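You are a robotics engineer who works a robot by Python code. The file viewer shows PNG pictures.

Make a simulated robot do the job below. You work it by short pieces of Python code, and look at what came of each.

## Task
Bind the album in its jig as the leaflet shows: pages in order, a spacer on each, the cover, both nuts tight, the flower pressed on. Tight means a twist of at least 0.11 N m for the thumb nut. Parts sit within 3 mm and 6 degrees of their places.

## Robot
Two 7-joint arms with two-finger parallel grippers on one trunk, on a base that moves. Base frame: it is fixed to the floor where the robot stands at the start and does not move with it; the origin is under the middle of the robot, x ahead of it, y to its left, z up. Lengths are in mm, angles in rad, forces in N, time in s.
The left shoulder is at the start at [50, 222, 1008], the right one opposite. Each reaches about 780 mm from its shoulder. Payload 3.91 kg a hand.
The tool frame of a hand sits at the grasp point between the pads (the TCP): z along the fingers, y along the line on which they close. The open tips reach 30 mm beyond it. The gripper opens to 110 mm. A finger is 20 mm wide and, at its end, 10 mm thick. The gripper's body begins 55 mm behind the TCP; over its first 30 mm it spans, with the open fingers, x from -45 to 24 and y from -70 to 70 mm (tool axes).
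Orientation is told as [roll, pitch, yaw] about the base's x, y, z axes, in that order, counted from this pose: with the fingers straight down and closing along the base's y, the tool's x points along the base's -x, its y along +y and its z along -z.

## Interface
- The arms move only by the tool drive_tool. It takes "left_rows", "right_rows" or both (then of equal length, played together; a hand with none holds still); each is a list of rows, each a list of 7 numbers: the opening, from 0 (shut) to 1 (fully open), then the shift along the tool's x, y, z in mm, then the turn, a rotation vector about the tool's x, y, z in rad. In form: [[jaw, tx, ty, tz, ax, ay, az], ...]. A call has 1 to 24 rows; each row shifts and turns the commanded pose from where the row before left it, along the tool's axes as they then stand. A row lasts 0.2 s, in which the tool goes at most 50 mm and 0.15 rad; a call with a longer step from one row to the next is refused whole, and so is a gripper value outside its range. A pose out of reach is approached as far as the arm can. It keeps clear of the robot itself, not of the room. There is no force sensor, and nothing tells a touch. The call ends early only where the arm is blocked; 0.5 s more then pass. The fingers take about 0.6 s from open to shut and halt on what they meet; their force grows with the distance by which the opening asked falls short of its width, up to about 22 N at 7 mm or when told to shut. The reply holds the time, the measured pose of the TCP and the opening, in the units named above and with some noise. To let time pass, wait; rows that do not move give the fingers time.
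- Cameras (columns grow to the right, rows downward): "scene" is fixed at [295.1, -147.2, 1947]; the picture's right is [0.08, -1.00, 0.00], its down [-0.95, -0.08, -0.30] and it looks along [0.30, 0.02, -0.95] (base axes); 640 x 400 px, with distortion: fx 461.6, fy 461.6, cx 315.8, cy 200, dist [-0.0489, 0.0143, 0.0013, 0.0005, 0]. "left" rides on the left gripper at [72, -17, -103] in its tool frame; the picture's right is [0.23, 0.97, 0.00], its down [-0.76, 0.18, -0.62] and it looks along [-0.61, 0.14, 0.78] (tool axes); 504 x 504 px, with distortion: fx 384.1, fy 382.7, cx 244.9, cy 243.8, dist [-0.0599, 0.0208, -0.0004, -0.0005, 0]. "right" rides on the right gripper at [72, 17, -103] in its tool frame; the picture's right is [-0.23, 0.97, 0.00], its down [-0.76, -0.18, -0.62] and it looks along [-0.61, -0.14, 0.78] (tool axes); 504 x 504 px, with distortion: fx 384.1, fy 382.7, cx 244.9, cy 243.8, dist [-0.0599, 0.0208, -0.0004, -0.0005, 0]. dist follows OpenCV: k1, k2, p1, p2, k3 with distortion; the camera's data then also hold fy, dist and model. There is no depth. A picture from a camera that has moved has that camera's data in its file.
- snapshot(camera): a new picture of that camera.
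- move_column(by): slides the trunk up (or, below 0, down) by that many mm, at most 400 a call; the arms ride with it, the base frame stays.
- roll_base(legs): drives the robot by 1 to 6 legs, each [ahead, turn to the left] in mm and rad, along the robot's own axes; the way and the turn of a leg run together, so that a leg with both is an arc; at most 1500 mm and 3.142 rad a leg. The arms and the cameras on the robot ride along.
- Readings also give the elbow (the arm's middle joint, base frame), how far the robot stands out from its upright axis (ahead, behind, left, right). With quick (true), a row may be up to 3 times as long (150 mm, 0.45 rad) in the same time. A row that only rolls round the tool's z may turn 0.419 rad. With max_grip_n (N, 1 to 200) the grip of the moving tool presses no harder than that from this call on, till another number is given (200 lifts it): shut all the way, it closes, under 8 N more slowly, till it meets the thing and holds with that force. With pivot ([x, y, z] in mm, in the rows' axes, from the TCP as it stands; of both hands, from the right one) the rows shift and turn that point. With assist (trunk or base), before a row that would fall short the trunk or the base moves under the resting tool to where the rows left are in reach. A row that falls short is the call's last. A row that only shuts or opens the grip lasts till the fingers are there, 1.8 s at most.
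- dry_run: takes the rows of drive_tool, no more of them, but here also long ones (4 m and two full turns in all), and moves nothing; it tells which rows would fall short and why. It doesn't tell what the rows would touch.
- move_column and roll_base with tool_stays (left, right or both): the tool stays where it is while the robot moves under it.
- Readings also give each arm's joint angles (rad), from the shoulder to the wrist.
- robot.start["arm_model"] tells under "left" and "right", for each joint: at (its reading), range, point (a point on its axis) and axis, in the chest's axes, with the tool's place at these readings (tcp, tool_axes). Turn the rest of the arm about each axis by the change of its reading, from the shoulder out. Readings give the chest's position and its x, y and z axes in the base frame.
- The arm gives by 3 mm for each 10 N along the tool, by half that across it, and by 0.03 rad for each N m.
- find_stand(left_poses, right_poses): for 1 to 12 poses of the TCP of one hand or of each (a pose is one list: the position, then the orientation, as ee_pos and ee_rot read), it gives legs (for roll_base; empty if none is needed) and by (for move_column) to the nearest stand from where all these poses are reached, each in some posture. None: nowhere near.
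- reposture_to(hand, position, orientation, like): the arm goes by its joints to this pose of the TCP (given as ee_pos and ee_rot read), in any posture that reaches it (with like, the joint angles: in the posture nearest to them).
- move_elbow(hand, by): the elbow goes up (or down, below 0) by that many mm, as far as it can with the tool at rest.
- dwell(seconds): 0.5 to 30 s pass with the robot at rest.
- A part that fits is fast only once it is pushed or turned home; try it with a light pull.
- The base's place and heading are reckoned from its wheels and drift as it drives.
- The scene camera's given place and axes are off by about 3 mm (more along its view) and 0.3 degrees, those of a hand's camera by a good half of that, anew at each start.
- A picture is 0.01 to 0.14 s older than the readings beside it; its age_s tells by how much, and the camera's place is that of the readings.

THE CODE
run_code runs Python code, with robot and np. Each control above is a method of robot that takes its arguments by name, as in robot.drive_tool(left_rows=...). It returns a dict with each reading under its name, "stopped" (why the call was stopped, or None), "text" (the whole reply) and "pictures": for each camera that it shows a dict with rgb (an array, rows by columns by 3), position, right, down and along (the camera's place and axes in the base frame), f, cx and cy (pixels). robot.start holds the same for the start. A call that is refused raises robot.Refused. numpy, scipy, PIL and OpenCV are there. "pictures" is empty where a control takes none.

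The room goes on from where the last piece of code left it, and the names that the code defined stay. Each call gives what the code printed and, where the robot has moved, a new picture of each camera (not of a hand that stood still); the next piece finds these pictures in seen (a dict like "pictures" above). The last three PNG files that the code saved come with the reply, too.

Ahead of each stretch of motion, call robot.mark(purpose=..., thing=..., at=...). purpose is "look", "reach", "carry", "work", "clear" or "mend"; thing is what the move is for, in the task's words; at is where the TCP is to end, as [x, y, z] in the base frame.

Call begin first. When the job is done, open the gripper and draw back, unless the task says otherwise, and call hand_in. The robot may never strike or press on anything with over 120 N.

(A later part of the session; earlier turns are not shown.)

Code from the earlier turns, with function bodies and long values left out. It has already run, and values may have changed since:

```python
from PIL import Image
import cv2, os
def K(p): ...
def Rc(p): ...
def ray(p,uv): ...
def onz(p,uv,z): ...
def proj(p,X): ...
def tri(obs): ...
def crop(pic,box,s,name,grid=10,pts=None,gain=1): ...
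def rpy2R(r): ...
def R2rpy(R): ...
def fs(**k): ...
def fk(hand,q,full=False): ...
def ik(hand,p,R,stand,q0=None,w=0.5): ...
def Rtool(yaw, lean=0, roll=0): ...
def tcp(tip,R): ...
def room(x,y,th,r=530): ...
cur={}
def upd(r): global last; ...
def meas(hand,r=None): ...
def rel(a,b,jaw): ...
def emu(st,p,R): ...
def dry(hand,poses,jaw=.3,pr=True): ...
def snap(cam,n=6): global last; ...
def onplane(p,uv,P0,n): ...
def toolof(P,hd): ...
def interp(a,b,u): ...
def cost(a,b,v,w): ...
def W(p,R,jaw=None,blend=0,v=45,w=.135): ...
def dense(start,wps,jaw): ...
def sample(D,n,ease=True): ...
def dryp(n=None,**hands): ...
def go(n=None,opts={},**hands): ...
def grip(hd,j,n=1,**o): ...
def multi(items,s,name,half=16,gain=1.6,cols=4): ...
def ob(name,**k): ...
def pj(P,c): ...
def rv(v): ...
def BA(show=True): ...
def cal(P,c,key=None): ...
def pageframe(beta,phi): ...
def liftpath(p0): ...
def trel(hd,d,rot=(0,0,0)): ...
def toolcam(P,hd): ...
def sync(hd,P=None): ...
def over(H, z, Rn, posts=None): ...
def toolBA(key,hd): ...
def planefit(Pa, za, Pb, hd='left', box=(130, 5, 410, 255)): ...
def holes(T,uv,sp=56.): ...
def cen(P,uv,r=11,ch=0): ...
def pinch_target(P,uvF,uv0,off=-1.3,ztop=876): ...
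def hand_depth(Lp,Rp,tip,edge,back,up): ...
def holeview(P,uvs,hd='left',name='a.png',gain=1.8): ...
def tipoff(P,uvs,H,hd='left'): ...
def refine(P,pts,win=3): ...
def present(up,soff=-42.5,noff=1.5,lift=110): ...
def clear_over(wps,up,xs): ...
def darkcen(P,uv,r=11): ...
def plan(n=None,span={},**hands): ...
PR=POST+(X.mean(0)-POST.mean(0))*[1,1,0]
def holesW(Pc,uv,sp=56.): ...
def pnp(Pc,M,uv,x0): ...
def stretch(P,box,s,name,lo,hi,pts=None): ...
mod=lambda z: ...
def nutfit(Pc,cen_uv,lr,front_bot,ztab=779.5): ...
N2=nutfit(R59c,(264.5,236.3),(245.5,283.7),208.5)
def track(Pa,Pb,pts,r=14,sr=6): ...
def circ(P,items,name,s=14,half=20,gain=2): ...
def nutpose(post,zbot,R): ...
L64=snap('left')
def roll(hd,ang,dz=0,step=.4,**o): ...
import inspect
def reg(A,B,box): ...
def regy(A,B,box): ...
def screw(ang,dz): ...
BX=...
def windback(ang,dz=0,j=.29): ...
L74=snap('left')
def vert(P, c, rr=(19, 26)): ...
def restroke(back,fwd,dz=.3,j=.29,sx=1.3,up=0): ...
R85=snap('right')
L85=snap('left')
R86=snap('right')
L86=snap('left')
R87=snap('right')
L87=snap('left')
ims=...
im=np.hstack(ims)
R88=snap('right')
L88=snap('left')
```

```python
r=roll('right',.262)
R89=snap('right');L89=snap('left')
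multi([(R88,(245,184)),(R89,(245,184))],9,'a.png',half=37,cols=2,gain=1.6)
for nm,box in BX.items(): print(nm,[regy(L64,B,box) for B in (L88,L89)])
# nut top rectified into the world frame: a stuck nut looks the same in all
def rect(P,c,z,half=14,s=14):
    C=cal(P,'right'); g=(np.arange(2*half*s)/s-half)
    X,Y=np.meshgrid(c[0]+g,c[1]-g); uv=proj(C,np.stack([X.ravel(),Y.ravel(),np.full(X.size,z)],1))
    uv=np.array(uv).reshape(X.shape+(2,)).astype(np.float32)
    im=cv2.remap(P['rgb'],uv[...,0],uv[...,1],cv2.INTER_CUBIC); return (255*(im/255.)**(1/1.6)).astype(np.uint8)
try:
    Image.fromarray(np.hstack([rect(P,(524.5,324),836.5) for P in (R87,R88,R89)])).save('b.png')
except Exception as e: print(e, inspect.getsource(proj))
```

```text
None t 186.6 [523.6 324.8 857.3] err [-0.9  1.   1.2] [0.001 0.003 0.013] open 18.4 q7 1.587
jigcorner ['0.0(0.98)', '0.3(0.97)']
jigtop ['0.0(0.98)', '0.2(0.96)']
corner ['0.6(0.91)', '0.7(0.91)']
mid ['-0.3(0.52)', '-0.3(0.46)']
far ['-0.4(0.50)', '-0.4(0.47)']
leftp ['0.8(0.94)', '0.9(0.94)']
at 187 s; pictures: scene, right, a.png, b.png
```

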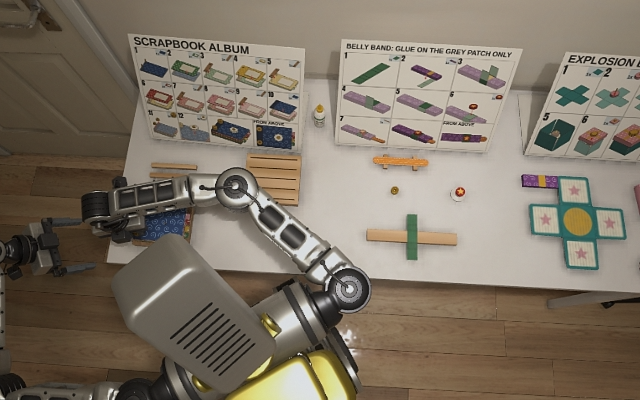

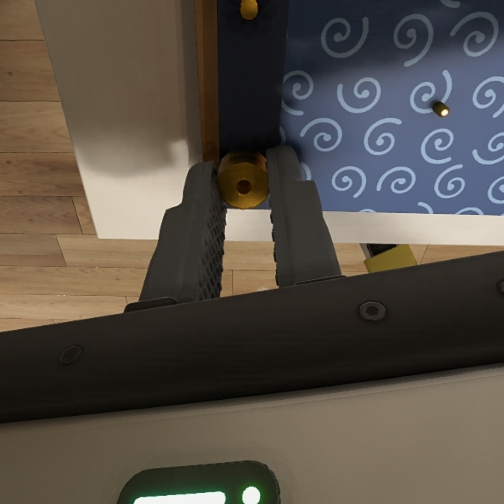

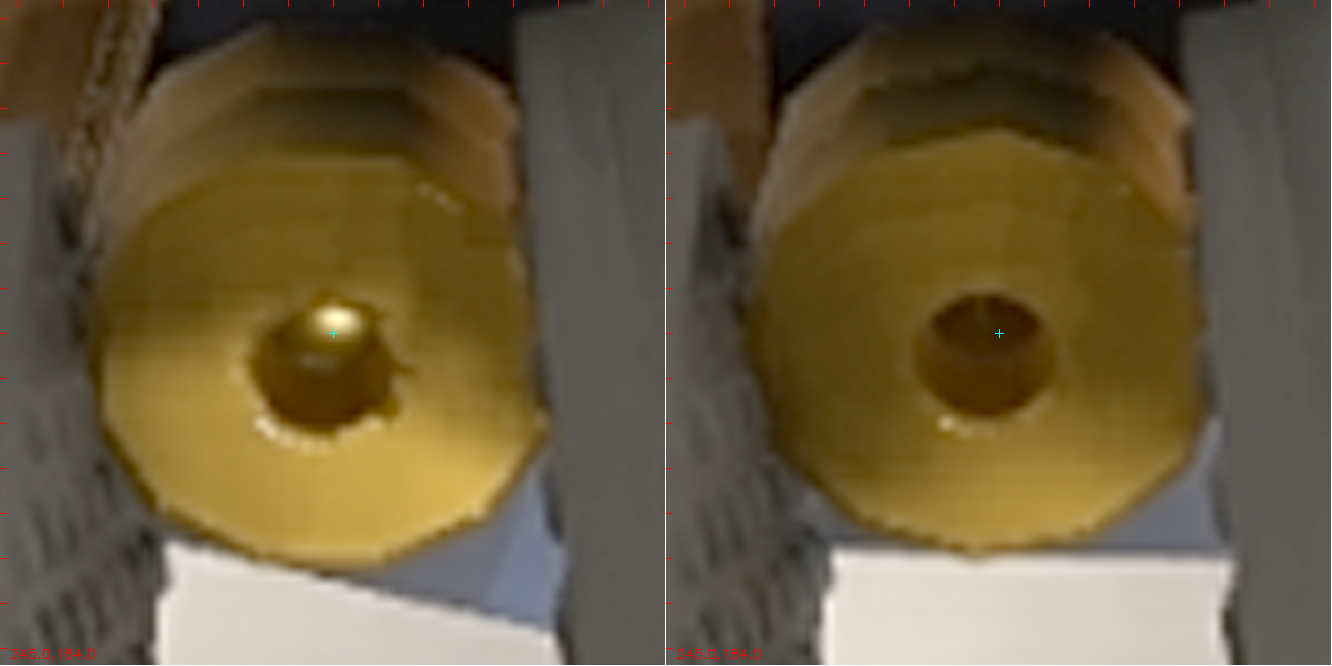

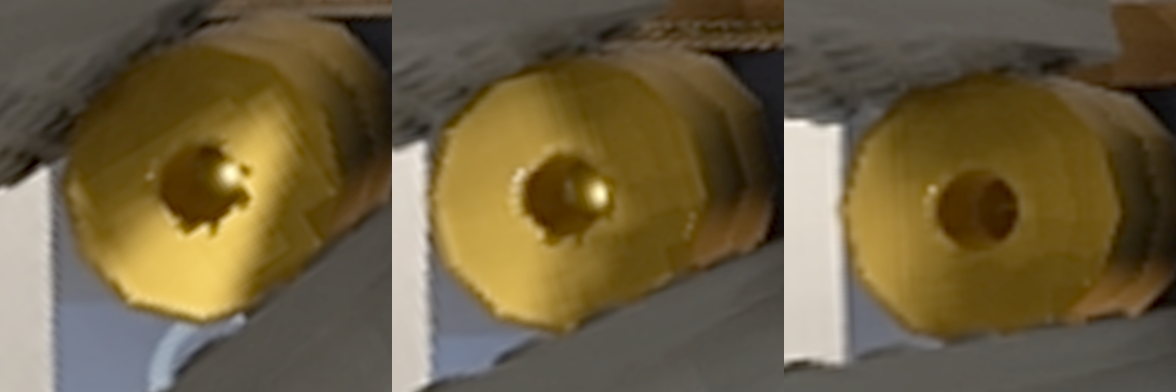

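```python
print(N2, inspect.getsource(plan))
S=snap('scene'); crop(S,(360,140,480,240),8,'a.png')
RN=Rtool(-.6)
p0=cur['right'][0]
path=[W([p0[0],p0[1],890],cur['right'][1],.38,blend=15),W([600,170,915],Rtool(-2.2),.38,blend=60),W([665,-100,900],Rtool(-1.25),.38,blend=60),W([703.5,-319.2,848],RN,.38)]
dryp(right=path)
```

```text
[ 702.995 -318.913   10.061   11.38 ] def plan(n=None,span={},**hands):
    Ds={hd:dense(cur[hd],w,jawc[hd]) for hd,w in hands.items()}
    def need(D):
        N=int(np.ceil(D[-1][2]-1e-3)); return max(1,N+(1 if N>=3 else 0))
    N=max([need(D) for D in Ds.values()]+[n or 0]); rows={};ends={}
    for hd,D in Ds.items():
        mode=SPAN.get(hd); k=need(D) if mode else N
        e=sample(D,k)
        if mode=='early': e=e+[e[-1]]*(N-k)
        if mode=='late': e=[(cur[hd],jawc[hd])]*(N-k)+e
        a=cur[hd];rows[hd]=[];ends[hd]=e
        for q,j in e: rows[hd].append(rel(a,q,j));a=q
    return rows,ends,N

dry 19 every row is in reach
at 187 s; pictures: scene, a.png
```

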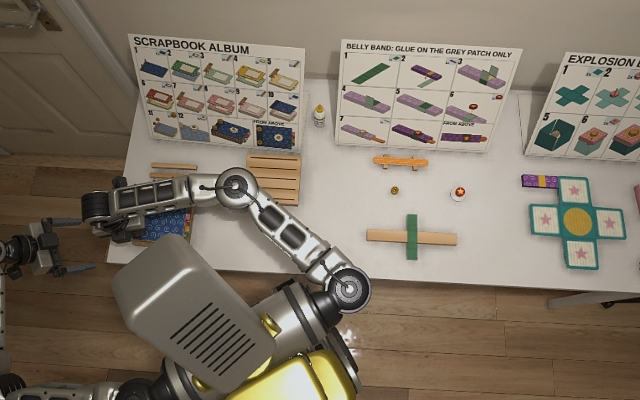

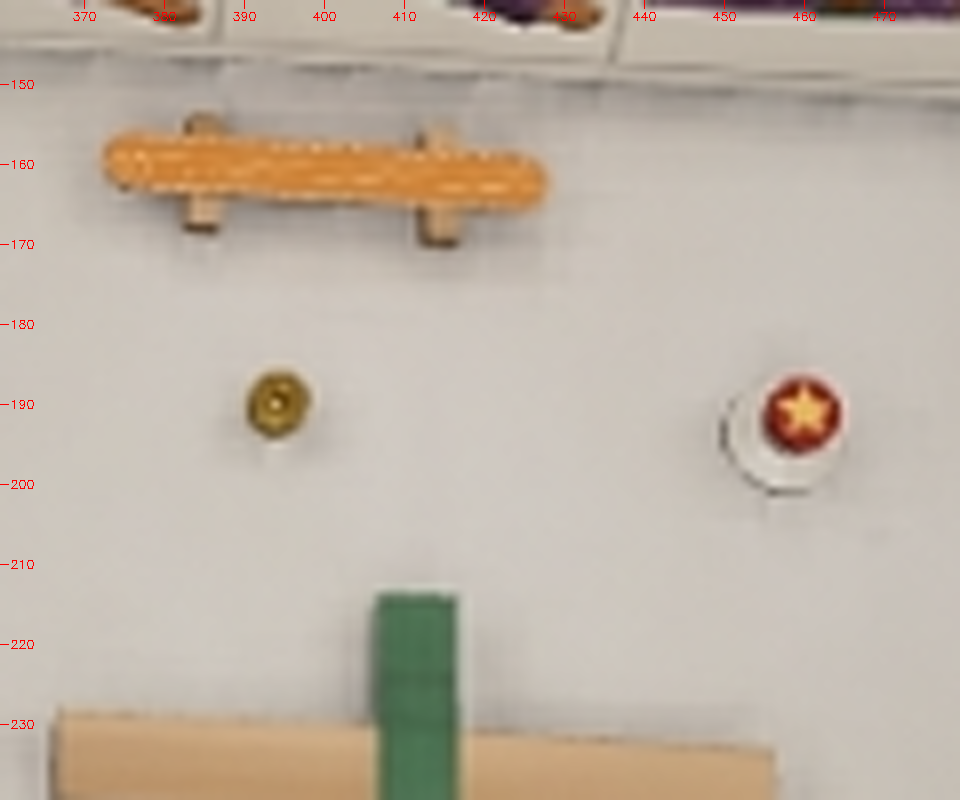

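```python
robot.mark(purpose='clear',thing='first nut',at=[524,324,890])
grip('right',.38)
robot.mark(purpose='reach',thing='second nut',at=[703,-319,813.5])
path[-1]=W([703.2,-319.0,848],RN,.38)
go(right=path)
R90=snap('right');L90=snap('left')
print(proj(cal(R90,'right'),np.array([[703.2,-319,791.5]])))
Image.fromarray(R90['rgb']).resize((1008,1008),Image.BICUBIC).save('a.png')
ims=[cv2.resize(P['rgb'][120:260,100:300],None,fx=3.3,fy=3.3,interpolation=cv2.INTER_CUBIC)[::-1,::-1] for P in (L74,L90)]
im=np.hstack(ims); Image.fromarray((255*(im/255.)**(1/1.6)).astype(np.uint8)).save('b.png')
for nm,box in BX.items(): print(nm,[regy(L64,B,box) for B in (L74,L90)])
```

```text
right grip 41.2 None [525.3 322.4 857.2]
right t 191.3 N 19 pos [ 704.9 -315.3  849.3] err [1.7 3.7 1.3] [-0.     0.001  0.001] open 41.2 q [ 1.58  2.01 -1.46  2.12 -1.51  1.67 -1.84]
[237.977 145.839]
jigcorner ['-0.1(0.97)', '-0.1(0.94)']
jigtop ['-0.4(0.53)', '-0.2(0.93)']
corner ['-0.4(0.82)', '-0.6(0.90)']
mid ['-0.8(0.53)', '-0.5(0.53)']
far ['-0.4(0.59)', '-1.0(0.26)']
leftp ['0.2(0.93)', '-0.2(0.94)']
at 191 s; pictures: scene, right, a.png, b.png
```

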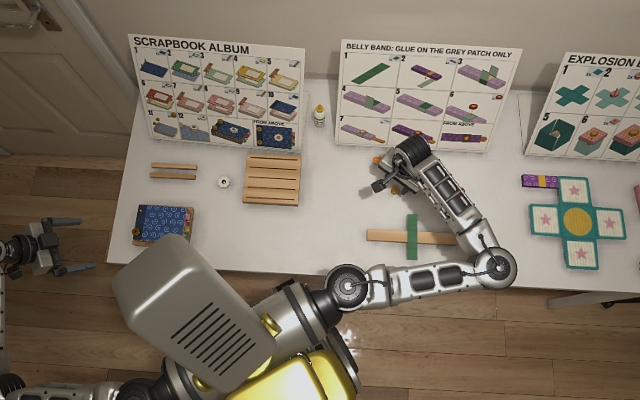

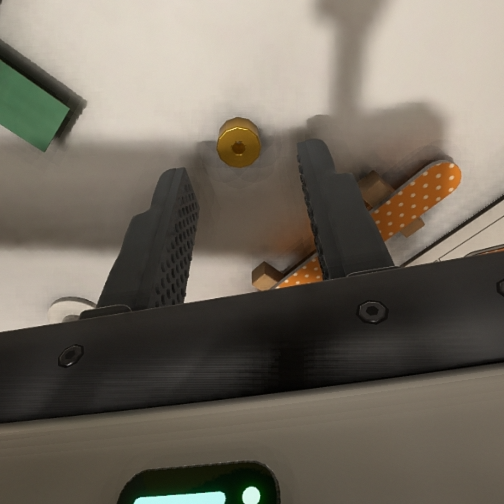

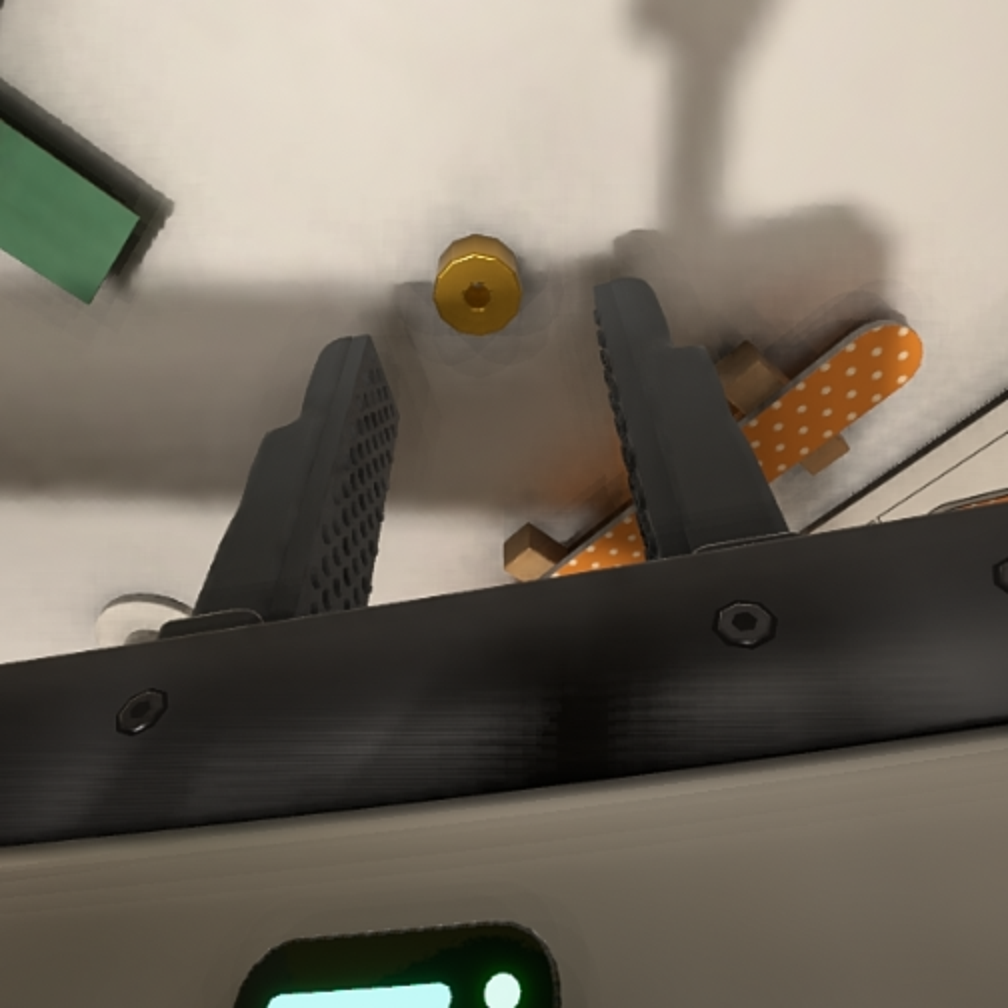

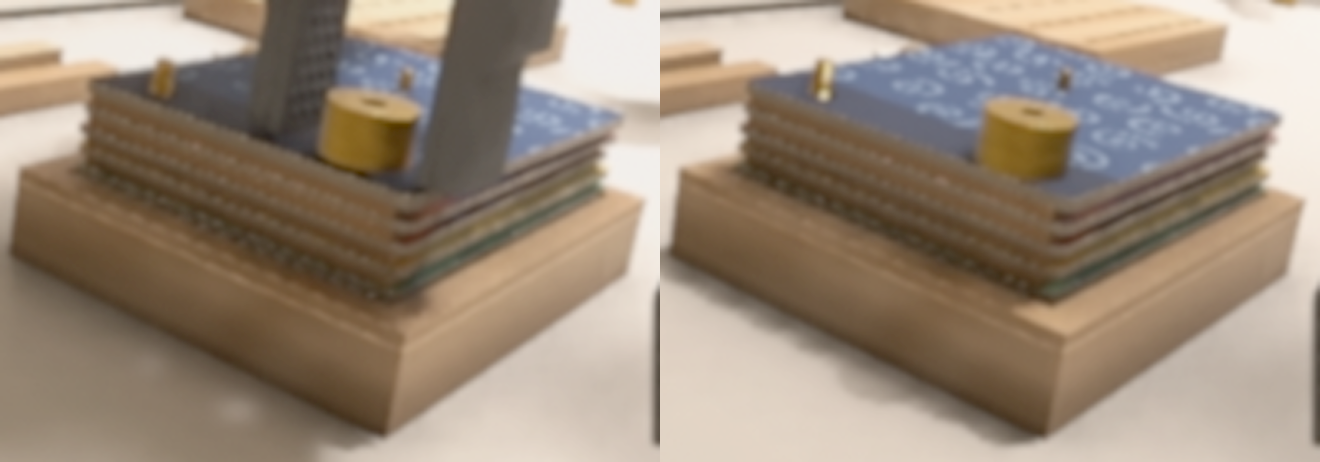

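```python
multi([(R90,(238.6,147.6))],12,'a.png',half=34,cols=1)
C=cal(R90,'right'); print(onz(C,(238.6,147.6),791.5), toolof(R90,'right')[0])
```

```text
[ 703.966 -319.439  791.5  ] [ 705.746 -317.31   849.699]
at 191 s; pictures: a.png
```

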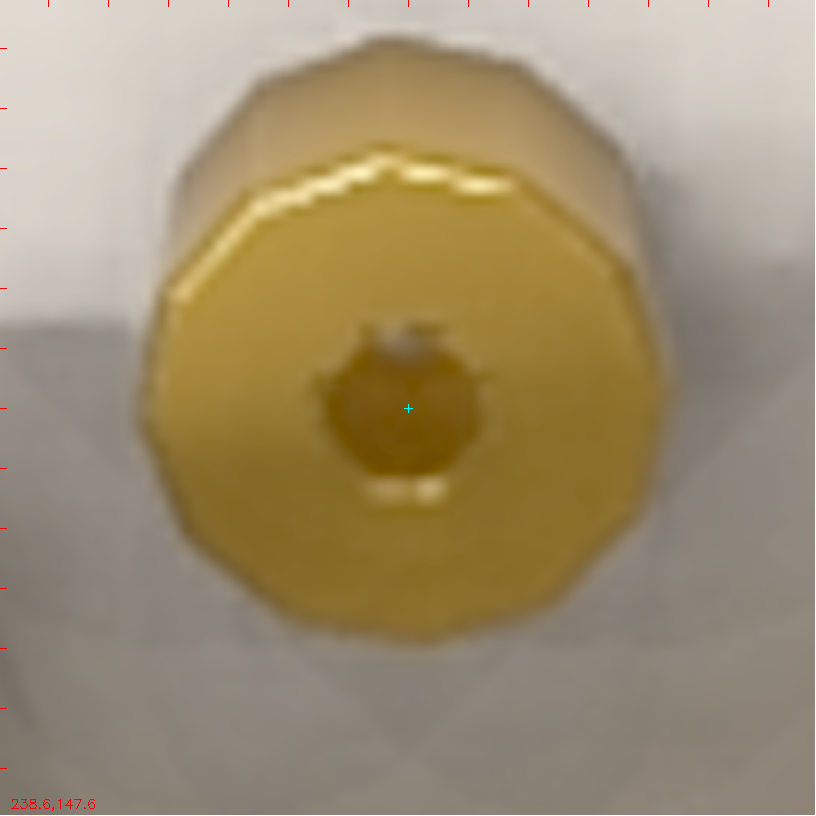

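```python
go(right=[W([703.3,-319.9,813.5],RN,.32,v=18)])
R91=snap('right'); print(toolof(R91,'right')[0])
Tc=toolcam(R91,'right'); print(proj(Tc,np.array([0,0,22.])))
multi([(R91,(245,188))],9,'a.png',half=50,cols=1)
```

```text
right t 192.1 N 2 pos [ 705.5 -317.6  817.2] err [2.2 2.3 3.7] [-0.003  0.001  0.005] open 35.0 q [ 1.53  2.02 -1.55  2.12 -1.56  1.55 -1.86]
[ 704.142 -317.297  817.329]
[244.776 188.011]
at 192 s; pictures: scene, right, a.png
```

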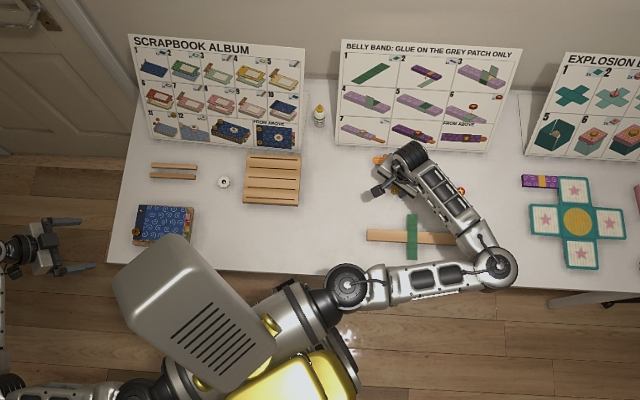

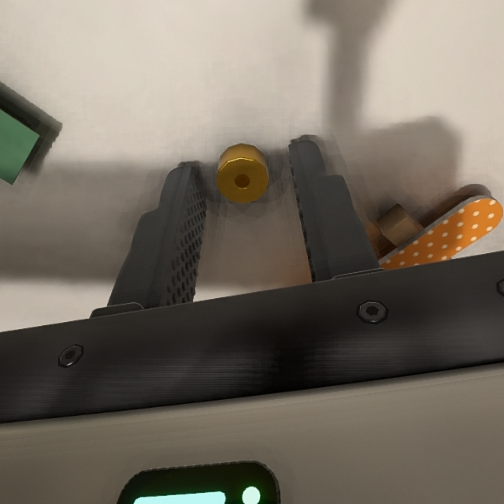

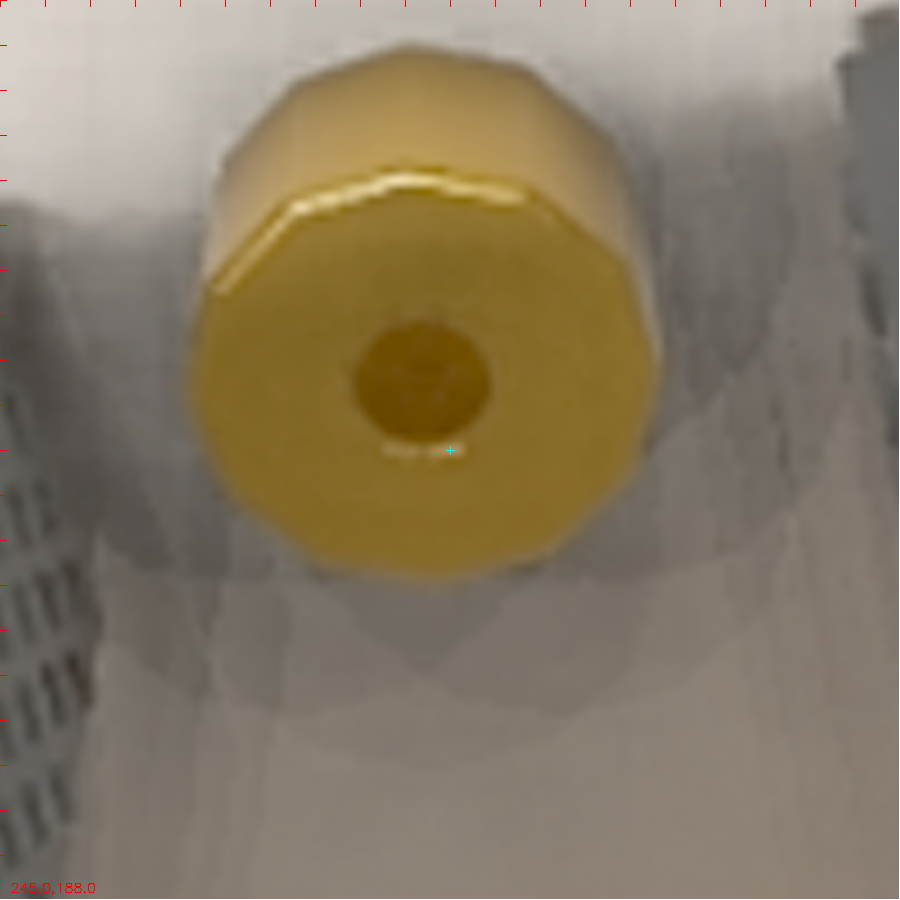

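```python
n=onz(Tc,(242,180.5),25.7); print(n)
p,R=trel('right',[n[0],n[1],3.0])
go(right=[W(p,R,.28,v=10)])
grip('right',0)
R92=snap('right'); print(toolof(R92,'right')[0])
multi([(R92,(245,188))],9,'a.png',half=50,cols=1)
```

```text
[ 1.302 -0.767 25.7  ]
right t 192.8 N 1 pos [ 704.4 -318.5  813.5] err [2.6 1.3 3. ] [-0.003  0.001  0.005] open 30.4 q [ 1.53  2.03 -1.56  2.13 -1.57  1.54 -1.85]
right grip 18.8 None [ 704.4 -318.6  813.5]
[ 703.814 -318.705  814.482]
at 193 s; pictures: scene, right, a.png
```

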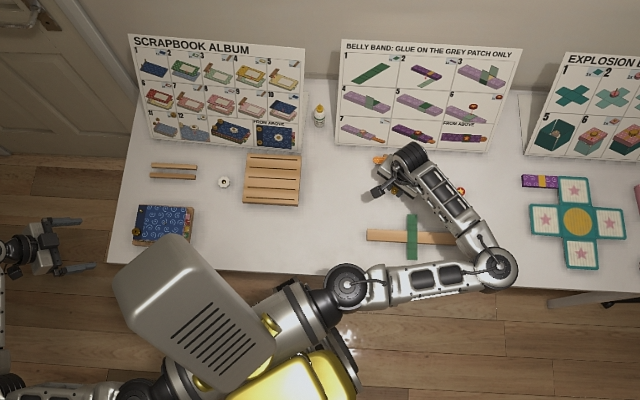

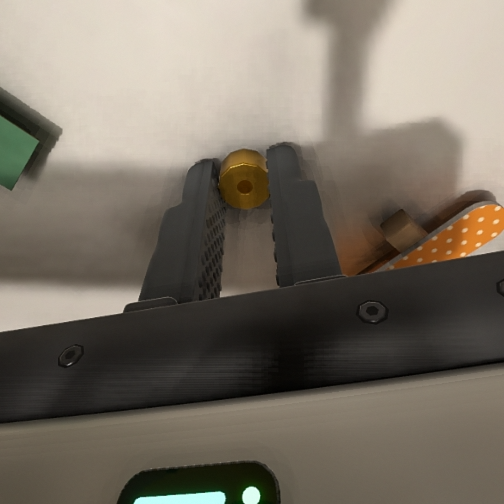

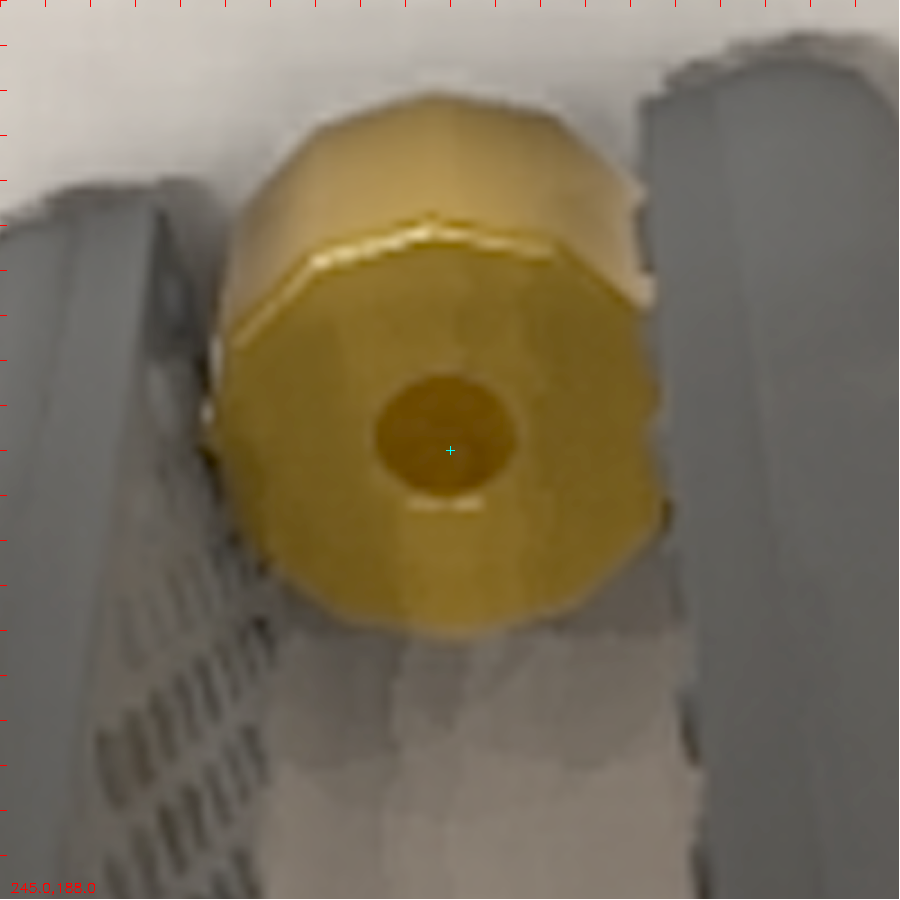

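```python
NT=onz(toolcam(R92,'right'),(244.5,186.3),22.6); print(NT)
YF=1.45; RF=Rtool(YF)
ph=nutpose(PR[1],849,RF); print(ph)
p0=cur['right'][0]
path=[W([p0[0],p0[1],850],RN,0,blend=20),W([660,-60,900],Rtool(.15),0,blend=60),W([615,190,910],Rtool(.95),0,blend=50),W(ph,RF,0)]
dryp(right=path)
try: print(ik('right',ph,RF,last,last['right_joint angles']))
except Exception as e: print(e)
```

```text
[ 0.394 -0.013 22.6  ]
[580.139 325.304 883.4  ]
dry 18 every row is in reach
too many values to unpack (expected 4)
at 193 s; pictures: scene
```

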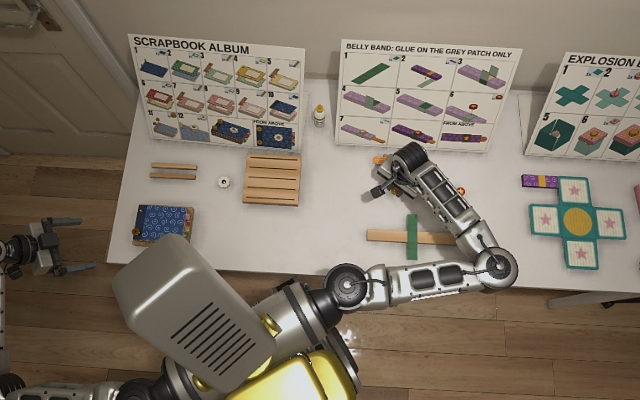

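```python
q,e=ik('right',ph,RF,(244.4,-40.3,.593,1009),[1.65,-.26,-1.53,1.0,-1.5,1.62,-2.8]);print(q.round(2),e)
if q[6]<-2.9:
    YF-= (-2.86-q[6]); RF=Rtool(YF); ph=nutpose(PR[1],849,RF); path[-1]=W(ph,RF,0); print(YF)
robot.mark(purpose='carry',thing='second nut',at=[580,325,864])
go(right=path)
R93=snap('right');L93=snap('left')
C=cal(R93,'right'); print(toolof(R93,'right')[0]); pp=proj(C,np.array([[580.1,324.9,831],[580.1,324.9,825.5],[524.1,323.6,837]]));print(pp)
crop(R93,(180,100,320,230),7,'a.png',pts=pp,gain=1.5)
crop(L93,(200,200,300,290),8,'b.png',gain=1.6)
```

```text
[ 1.69 -0.25 -1.52  0.82 -1.5   1.67 -2.92] 0.0008633367518311162
1.3946983332944416
right t 197.4 N 17 pos [579.6 322.6 883. ] err [-0.6 -2.7 -0.4] [ 0.002 -0.002  0.005] open 18.8 q [ 1.66 -0.24 -1.46  0.85 -1.57  1.7  -2.85]
[579.599 321.455 884.164]
[[246.962 158.84 ]
 [246.924 153.416]
 [376.798 112.94 ]]
at 197 s; pictures: scene, right, a.png, b.png
```

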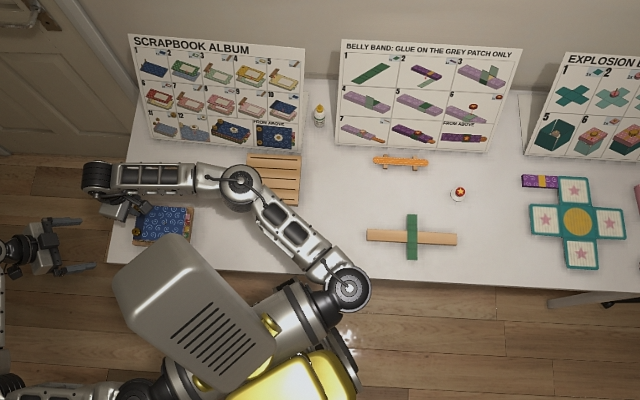

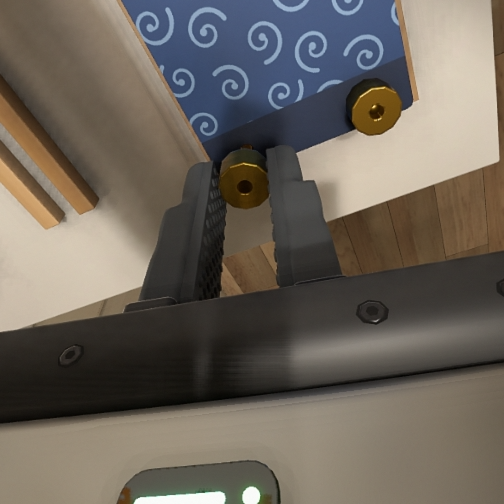

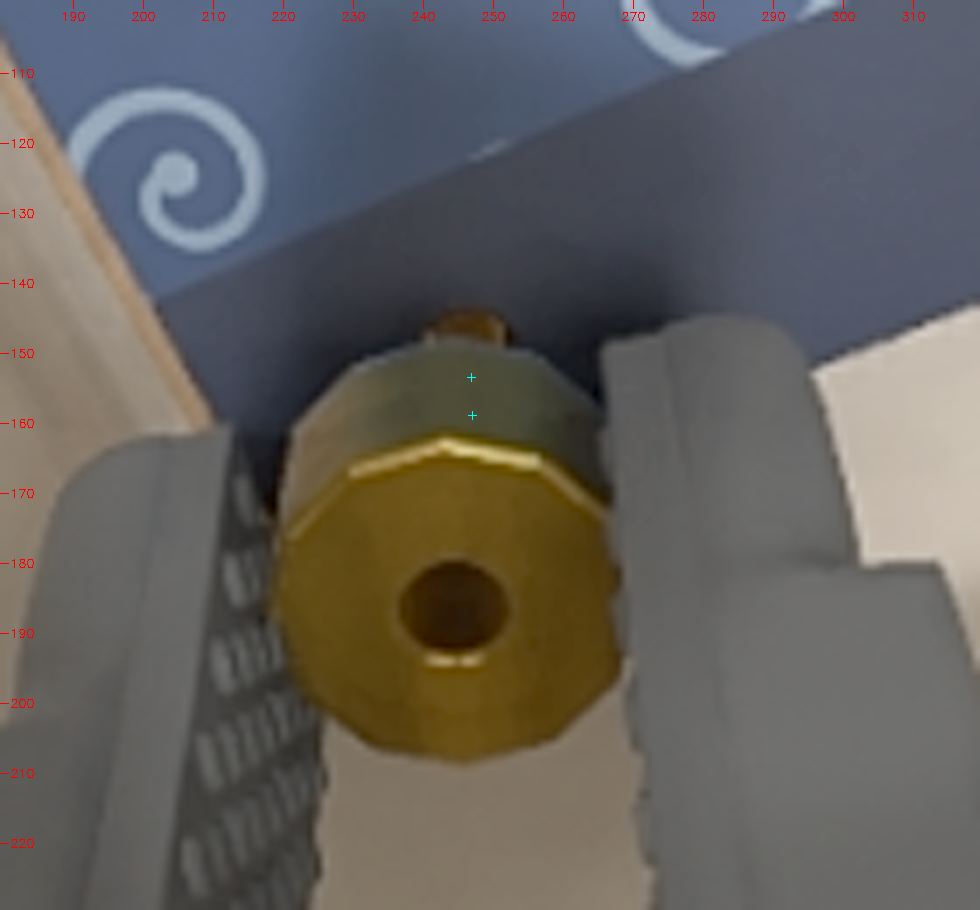

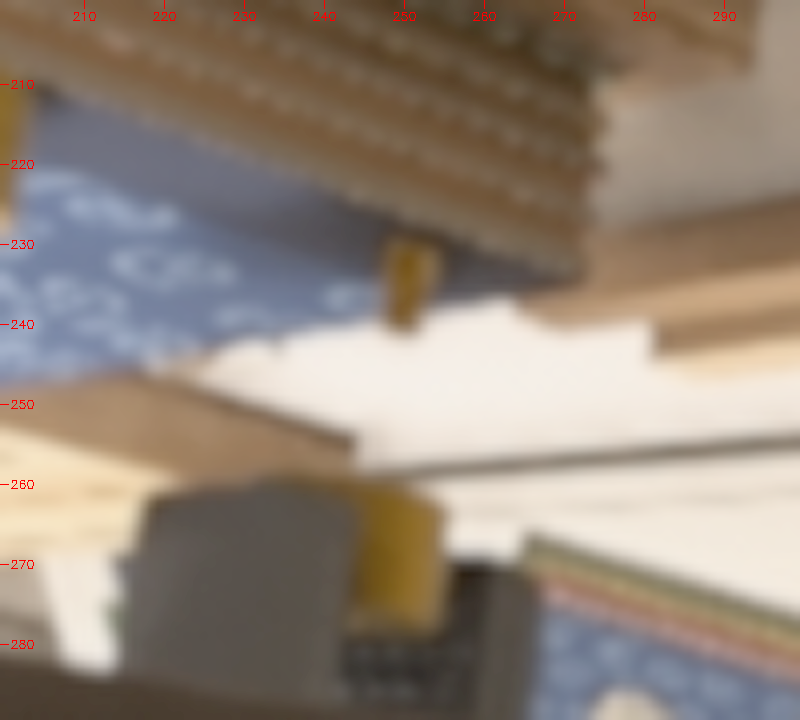

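```python
multi([(L93,(250,236)),(L93,(248,270)),(R93,(246,150)),(R93,(376.5,110.5))],14,'a.png',half=16,cols=2,gain=1.6)
CL=cal(L93,'left')
tp,TR=toolof(R93,'right'); nb=tp+TR@(NT+[0,0,5.9]); print(nb)
v=nb-CL['position']; v[2]=0; v/=np.linalg.norm(v); w=np.cross(v,[0,0,1])
print(w,proj(CL,np.array([nb,nb+10*w,nb-10*w,nb+9.7*w,[580.1,324.9,831],[580.1,324.9,825]])))
print(onz(C,(376.3,110.5),836),onz(C,(376.3,110.5),837))
```

```text
[579.578 321.036 855.664]
[-0.782 -0.623  0.   ] [[242.54  268.655]
 [229.701 266.816]
 [255.379 270.49 ]
 [230.086 266.872]
 [250.647 237.729]
 [251.686 230.394]]
[523.904 323.004 836.   ] [524.086 322.551 837.   ]
at 197 s; pictures: a.png
```

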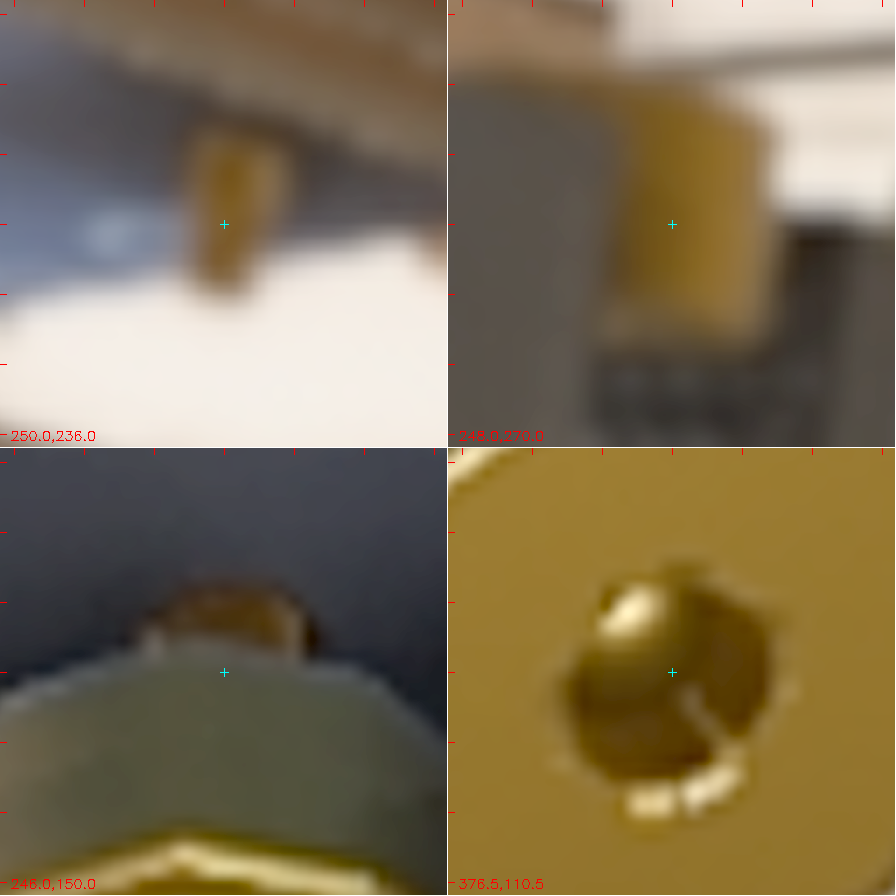

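```python
PF=np.array([580.3,324.2])
p=nutpose(PF+[0,1.3],838,RF); go(right=[W(p,RF,0,v=8)])
R94=snap('right');L94=snap('left')
CL=cal(L94,'left');C=cal(R94,'right')
tp,TR=toolof(R94,'right'); nb=tp+TR@(NT+[0,0,5.9]); print(nb)
print(proj(CL,np.array([nb,nb-9.85*w,[*PF,831]])), proj(C,np.array([[523.9,323,836]])))
multi([(L94,(250,248)),(R94,tuple(proj(C,np.array([523.9,323,836]))))],14,'a.png',half=22,cols=2,gain=1.6)
```

```text
right t 198.0 N 2 pos [580.1 323.9 873.6] err [-0.3 -2.   1.2] [-0.002 -0.003  0.004] open 18.8 q [ 1.65 -0.24 -1.47  0.84 -1.57  1.68 -2.85]
[579.169 323.462 844.572]
[[246.025 254.64 ]
 [258.648 256.449]
 [250.135 238.119]] [382.099 115.228]
at 198 s; pictures: scene, right, a.png
```

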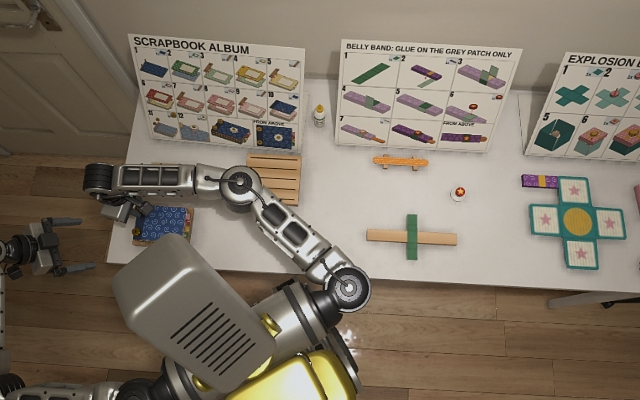

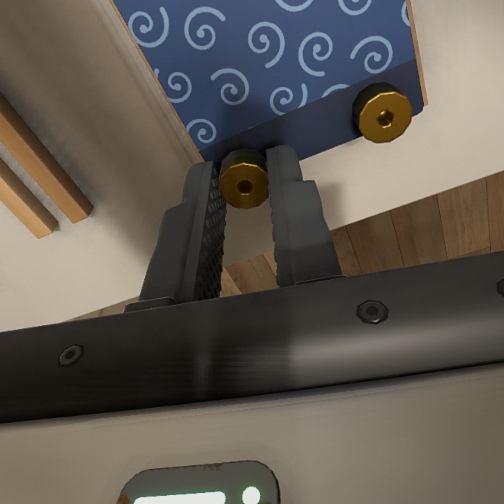

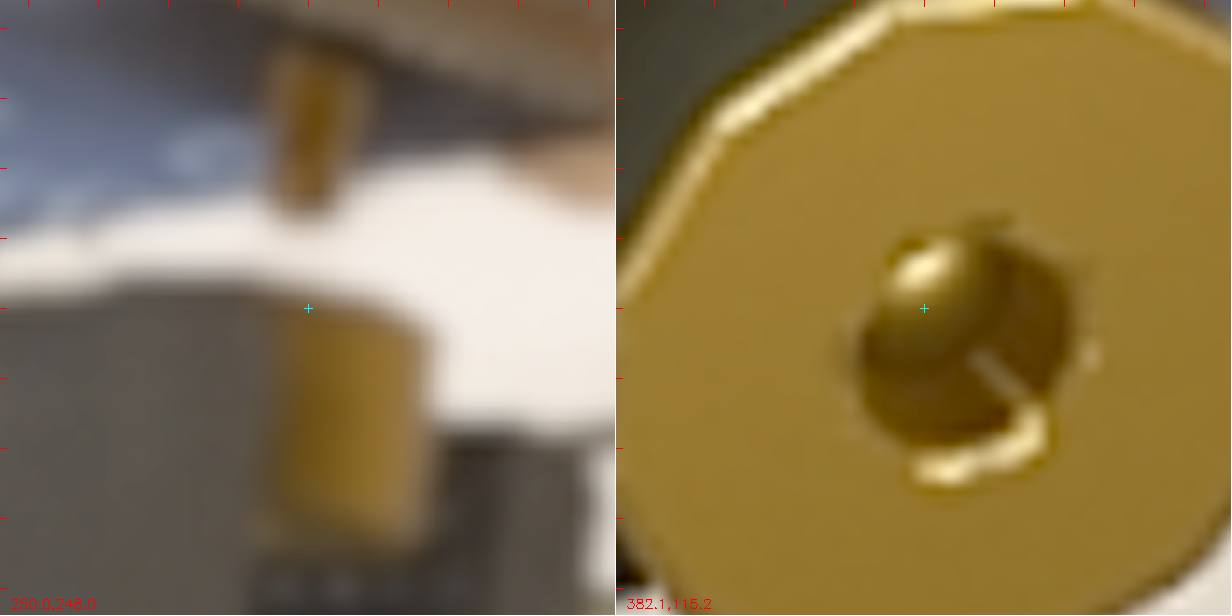

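```python
o=onz(C,(385,117.5),836)-[523.9,323,836]; print(o, nb-o)
for P,uv in ((R93,(376.3,110.5)),(R94,(385,117.5))):
    T=toolcam(P,'right'); tp,TR=toolof(P,'right'); a=onz(T,uv,tp[2]-836); print(a,np.hypot(*(a[:2]-NT[:2])), TR@(a-NT))
```

```text
[-0.838  1.271  0.   ] [580.007 322.191 844.572]
[ 7.942 55.219 48.164] 55.74593357263923 [-55.679   1.993 -25.631]
[ 9.181 55.455 37.072] 56.160186048398224 [-56.12    0.873 -14.602]
at 198 s; pictures: none, as the robot has not moved
```

```python
p0=cur['right'][0]
go(right=[W(p0+[-.1,2.0,-2.5],RF,0,v=4),W(p0+[-.1,2.0,-10],RF,0,v=4)])
R95=snap('right');L95=snap('left')
CL=cal(L95,'left');C=cal(R95,'right')
tp,TR=toolof(R95,'right'); nb=tp+TR@(NT+[0,0,5.9]); print(tp,nb)
print(proj(CL,np.array([nb,nb-9.85*w,[*PF,831]])), proj(C,np.array([[523.9,323,836]])))
multi([(L95,(250,242)),(R95,tuple(proj(C,np.array([523.9,323,836])))),(R94,(245,186)),(R95,(245,186))],9,'a.png',half=36,cols=2,gain=1.6)
```

```text
right t 199.2 N 4 pos [580.3 327.1 862.1] err [ 0.  -0.8 -0.3] [ 0.    -0.003  0.004] open 18.8 q [ 1.63 -0.25 -1.48  0.84 -1.58  1.66 -2.86]
[579.408 325.702 863.297] [579.384 325.297 834.797]
[[249.517 242.235]
 [262.099 244.037]
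 [250.148 237.999]] [389.615 120.245]
at 199 s; pictures: scene, right, a.png
```

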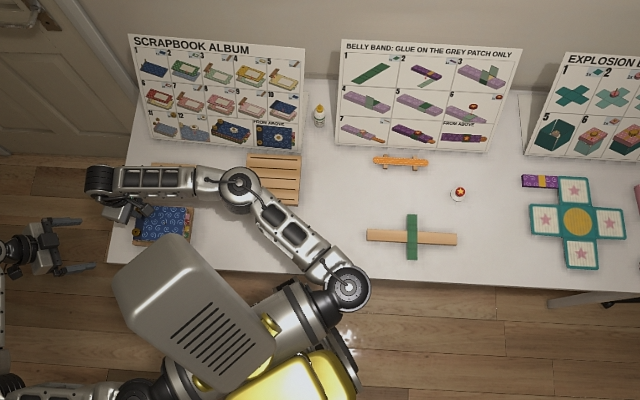

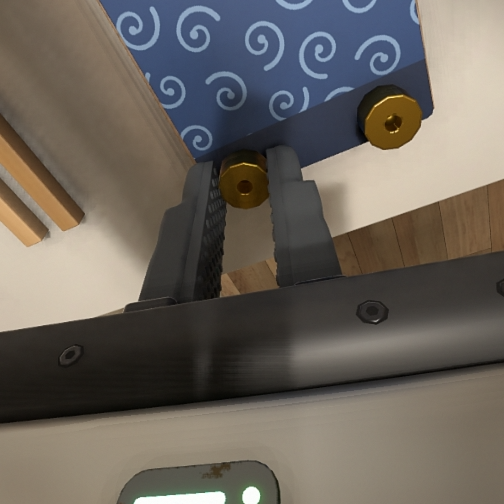

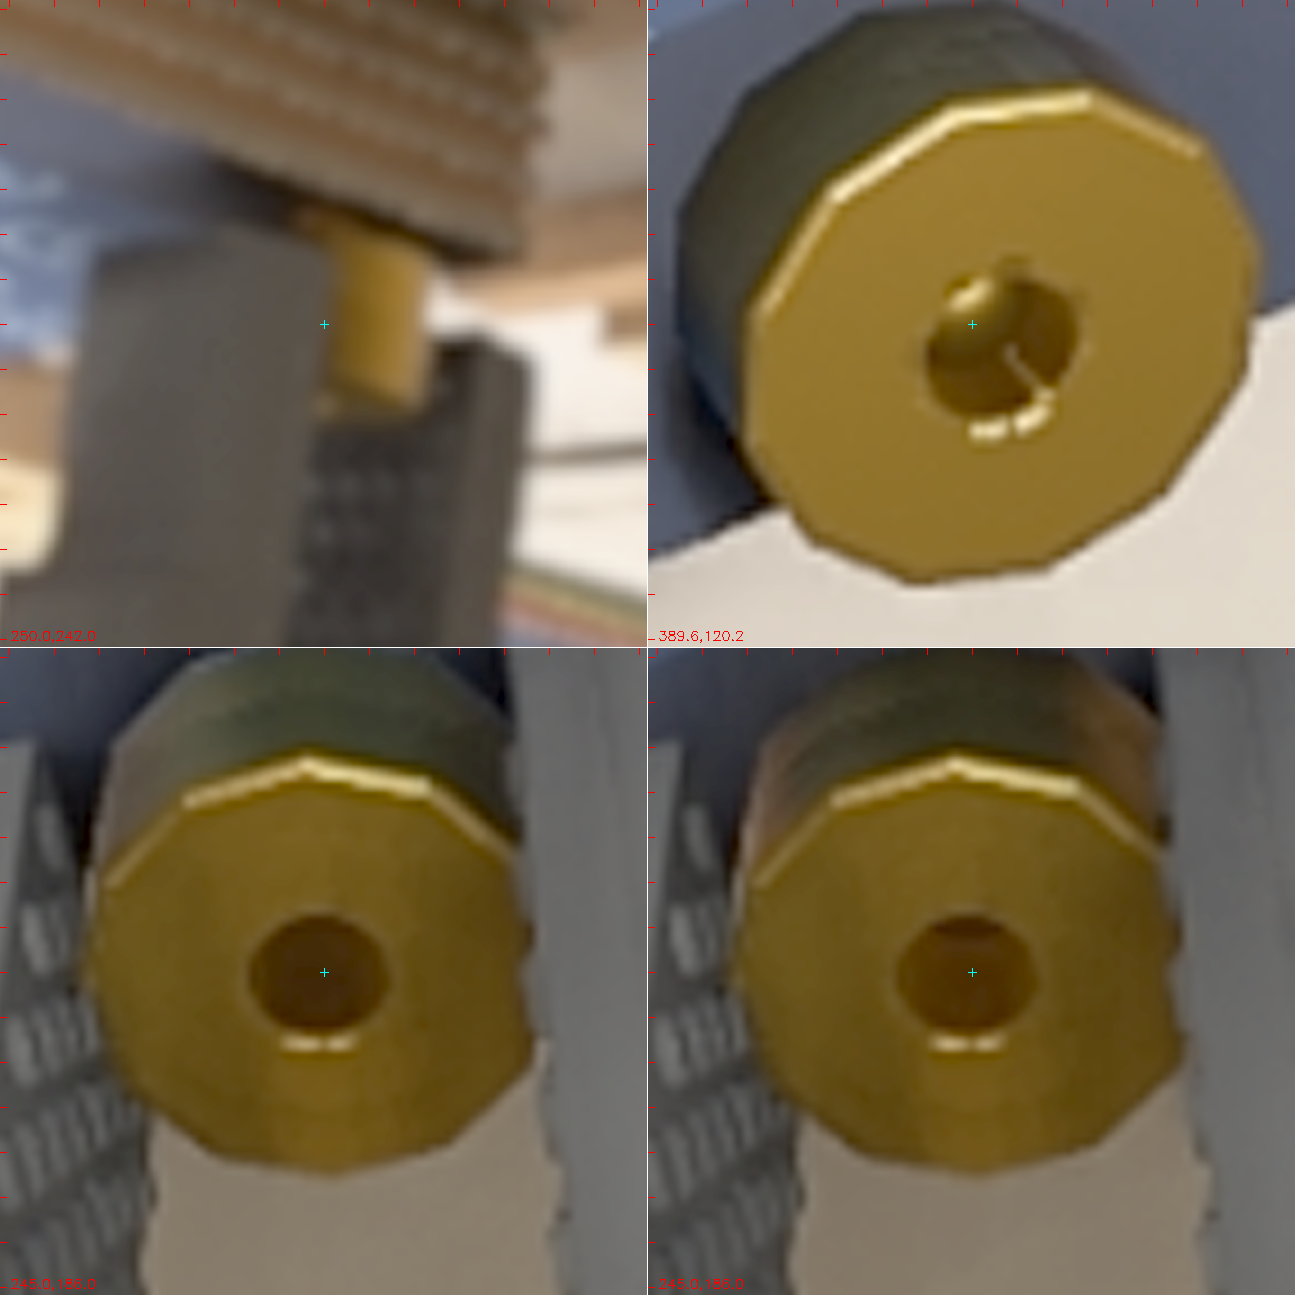

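```python
robot.mark(purpose='work',thing='second nut',at=[580,325,857])
p0=cur['right'][0]
go(right=[W(p0+[0,-.5,-2.6],RF,0,v=4)])
R96=snap('right');L96=snap('left')
print(toolof(R96,'right')[0])
multi([(L95,(250,242)),(L96,(250,242)),(R95,(245,186)),(R96,(245,186))],9,'a.png',half=36,cols=2,gain=1.6)
```

```text
right t 199.7 N 1 pos [580.3 326.9 862.1] err [ 0.  -0.5  2.3] [ 0.002 -0.001  0.004] open 18.8 q [ 1.63 -0.24 -1.48  0.85 -1.58  1.66 -2.85]
[579.019 325.076 862.182]
at 200 s; pictures: scene, a.png
```

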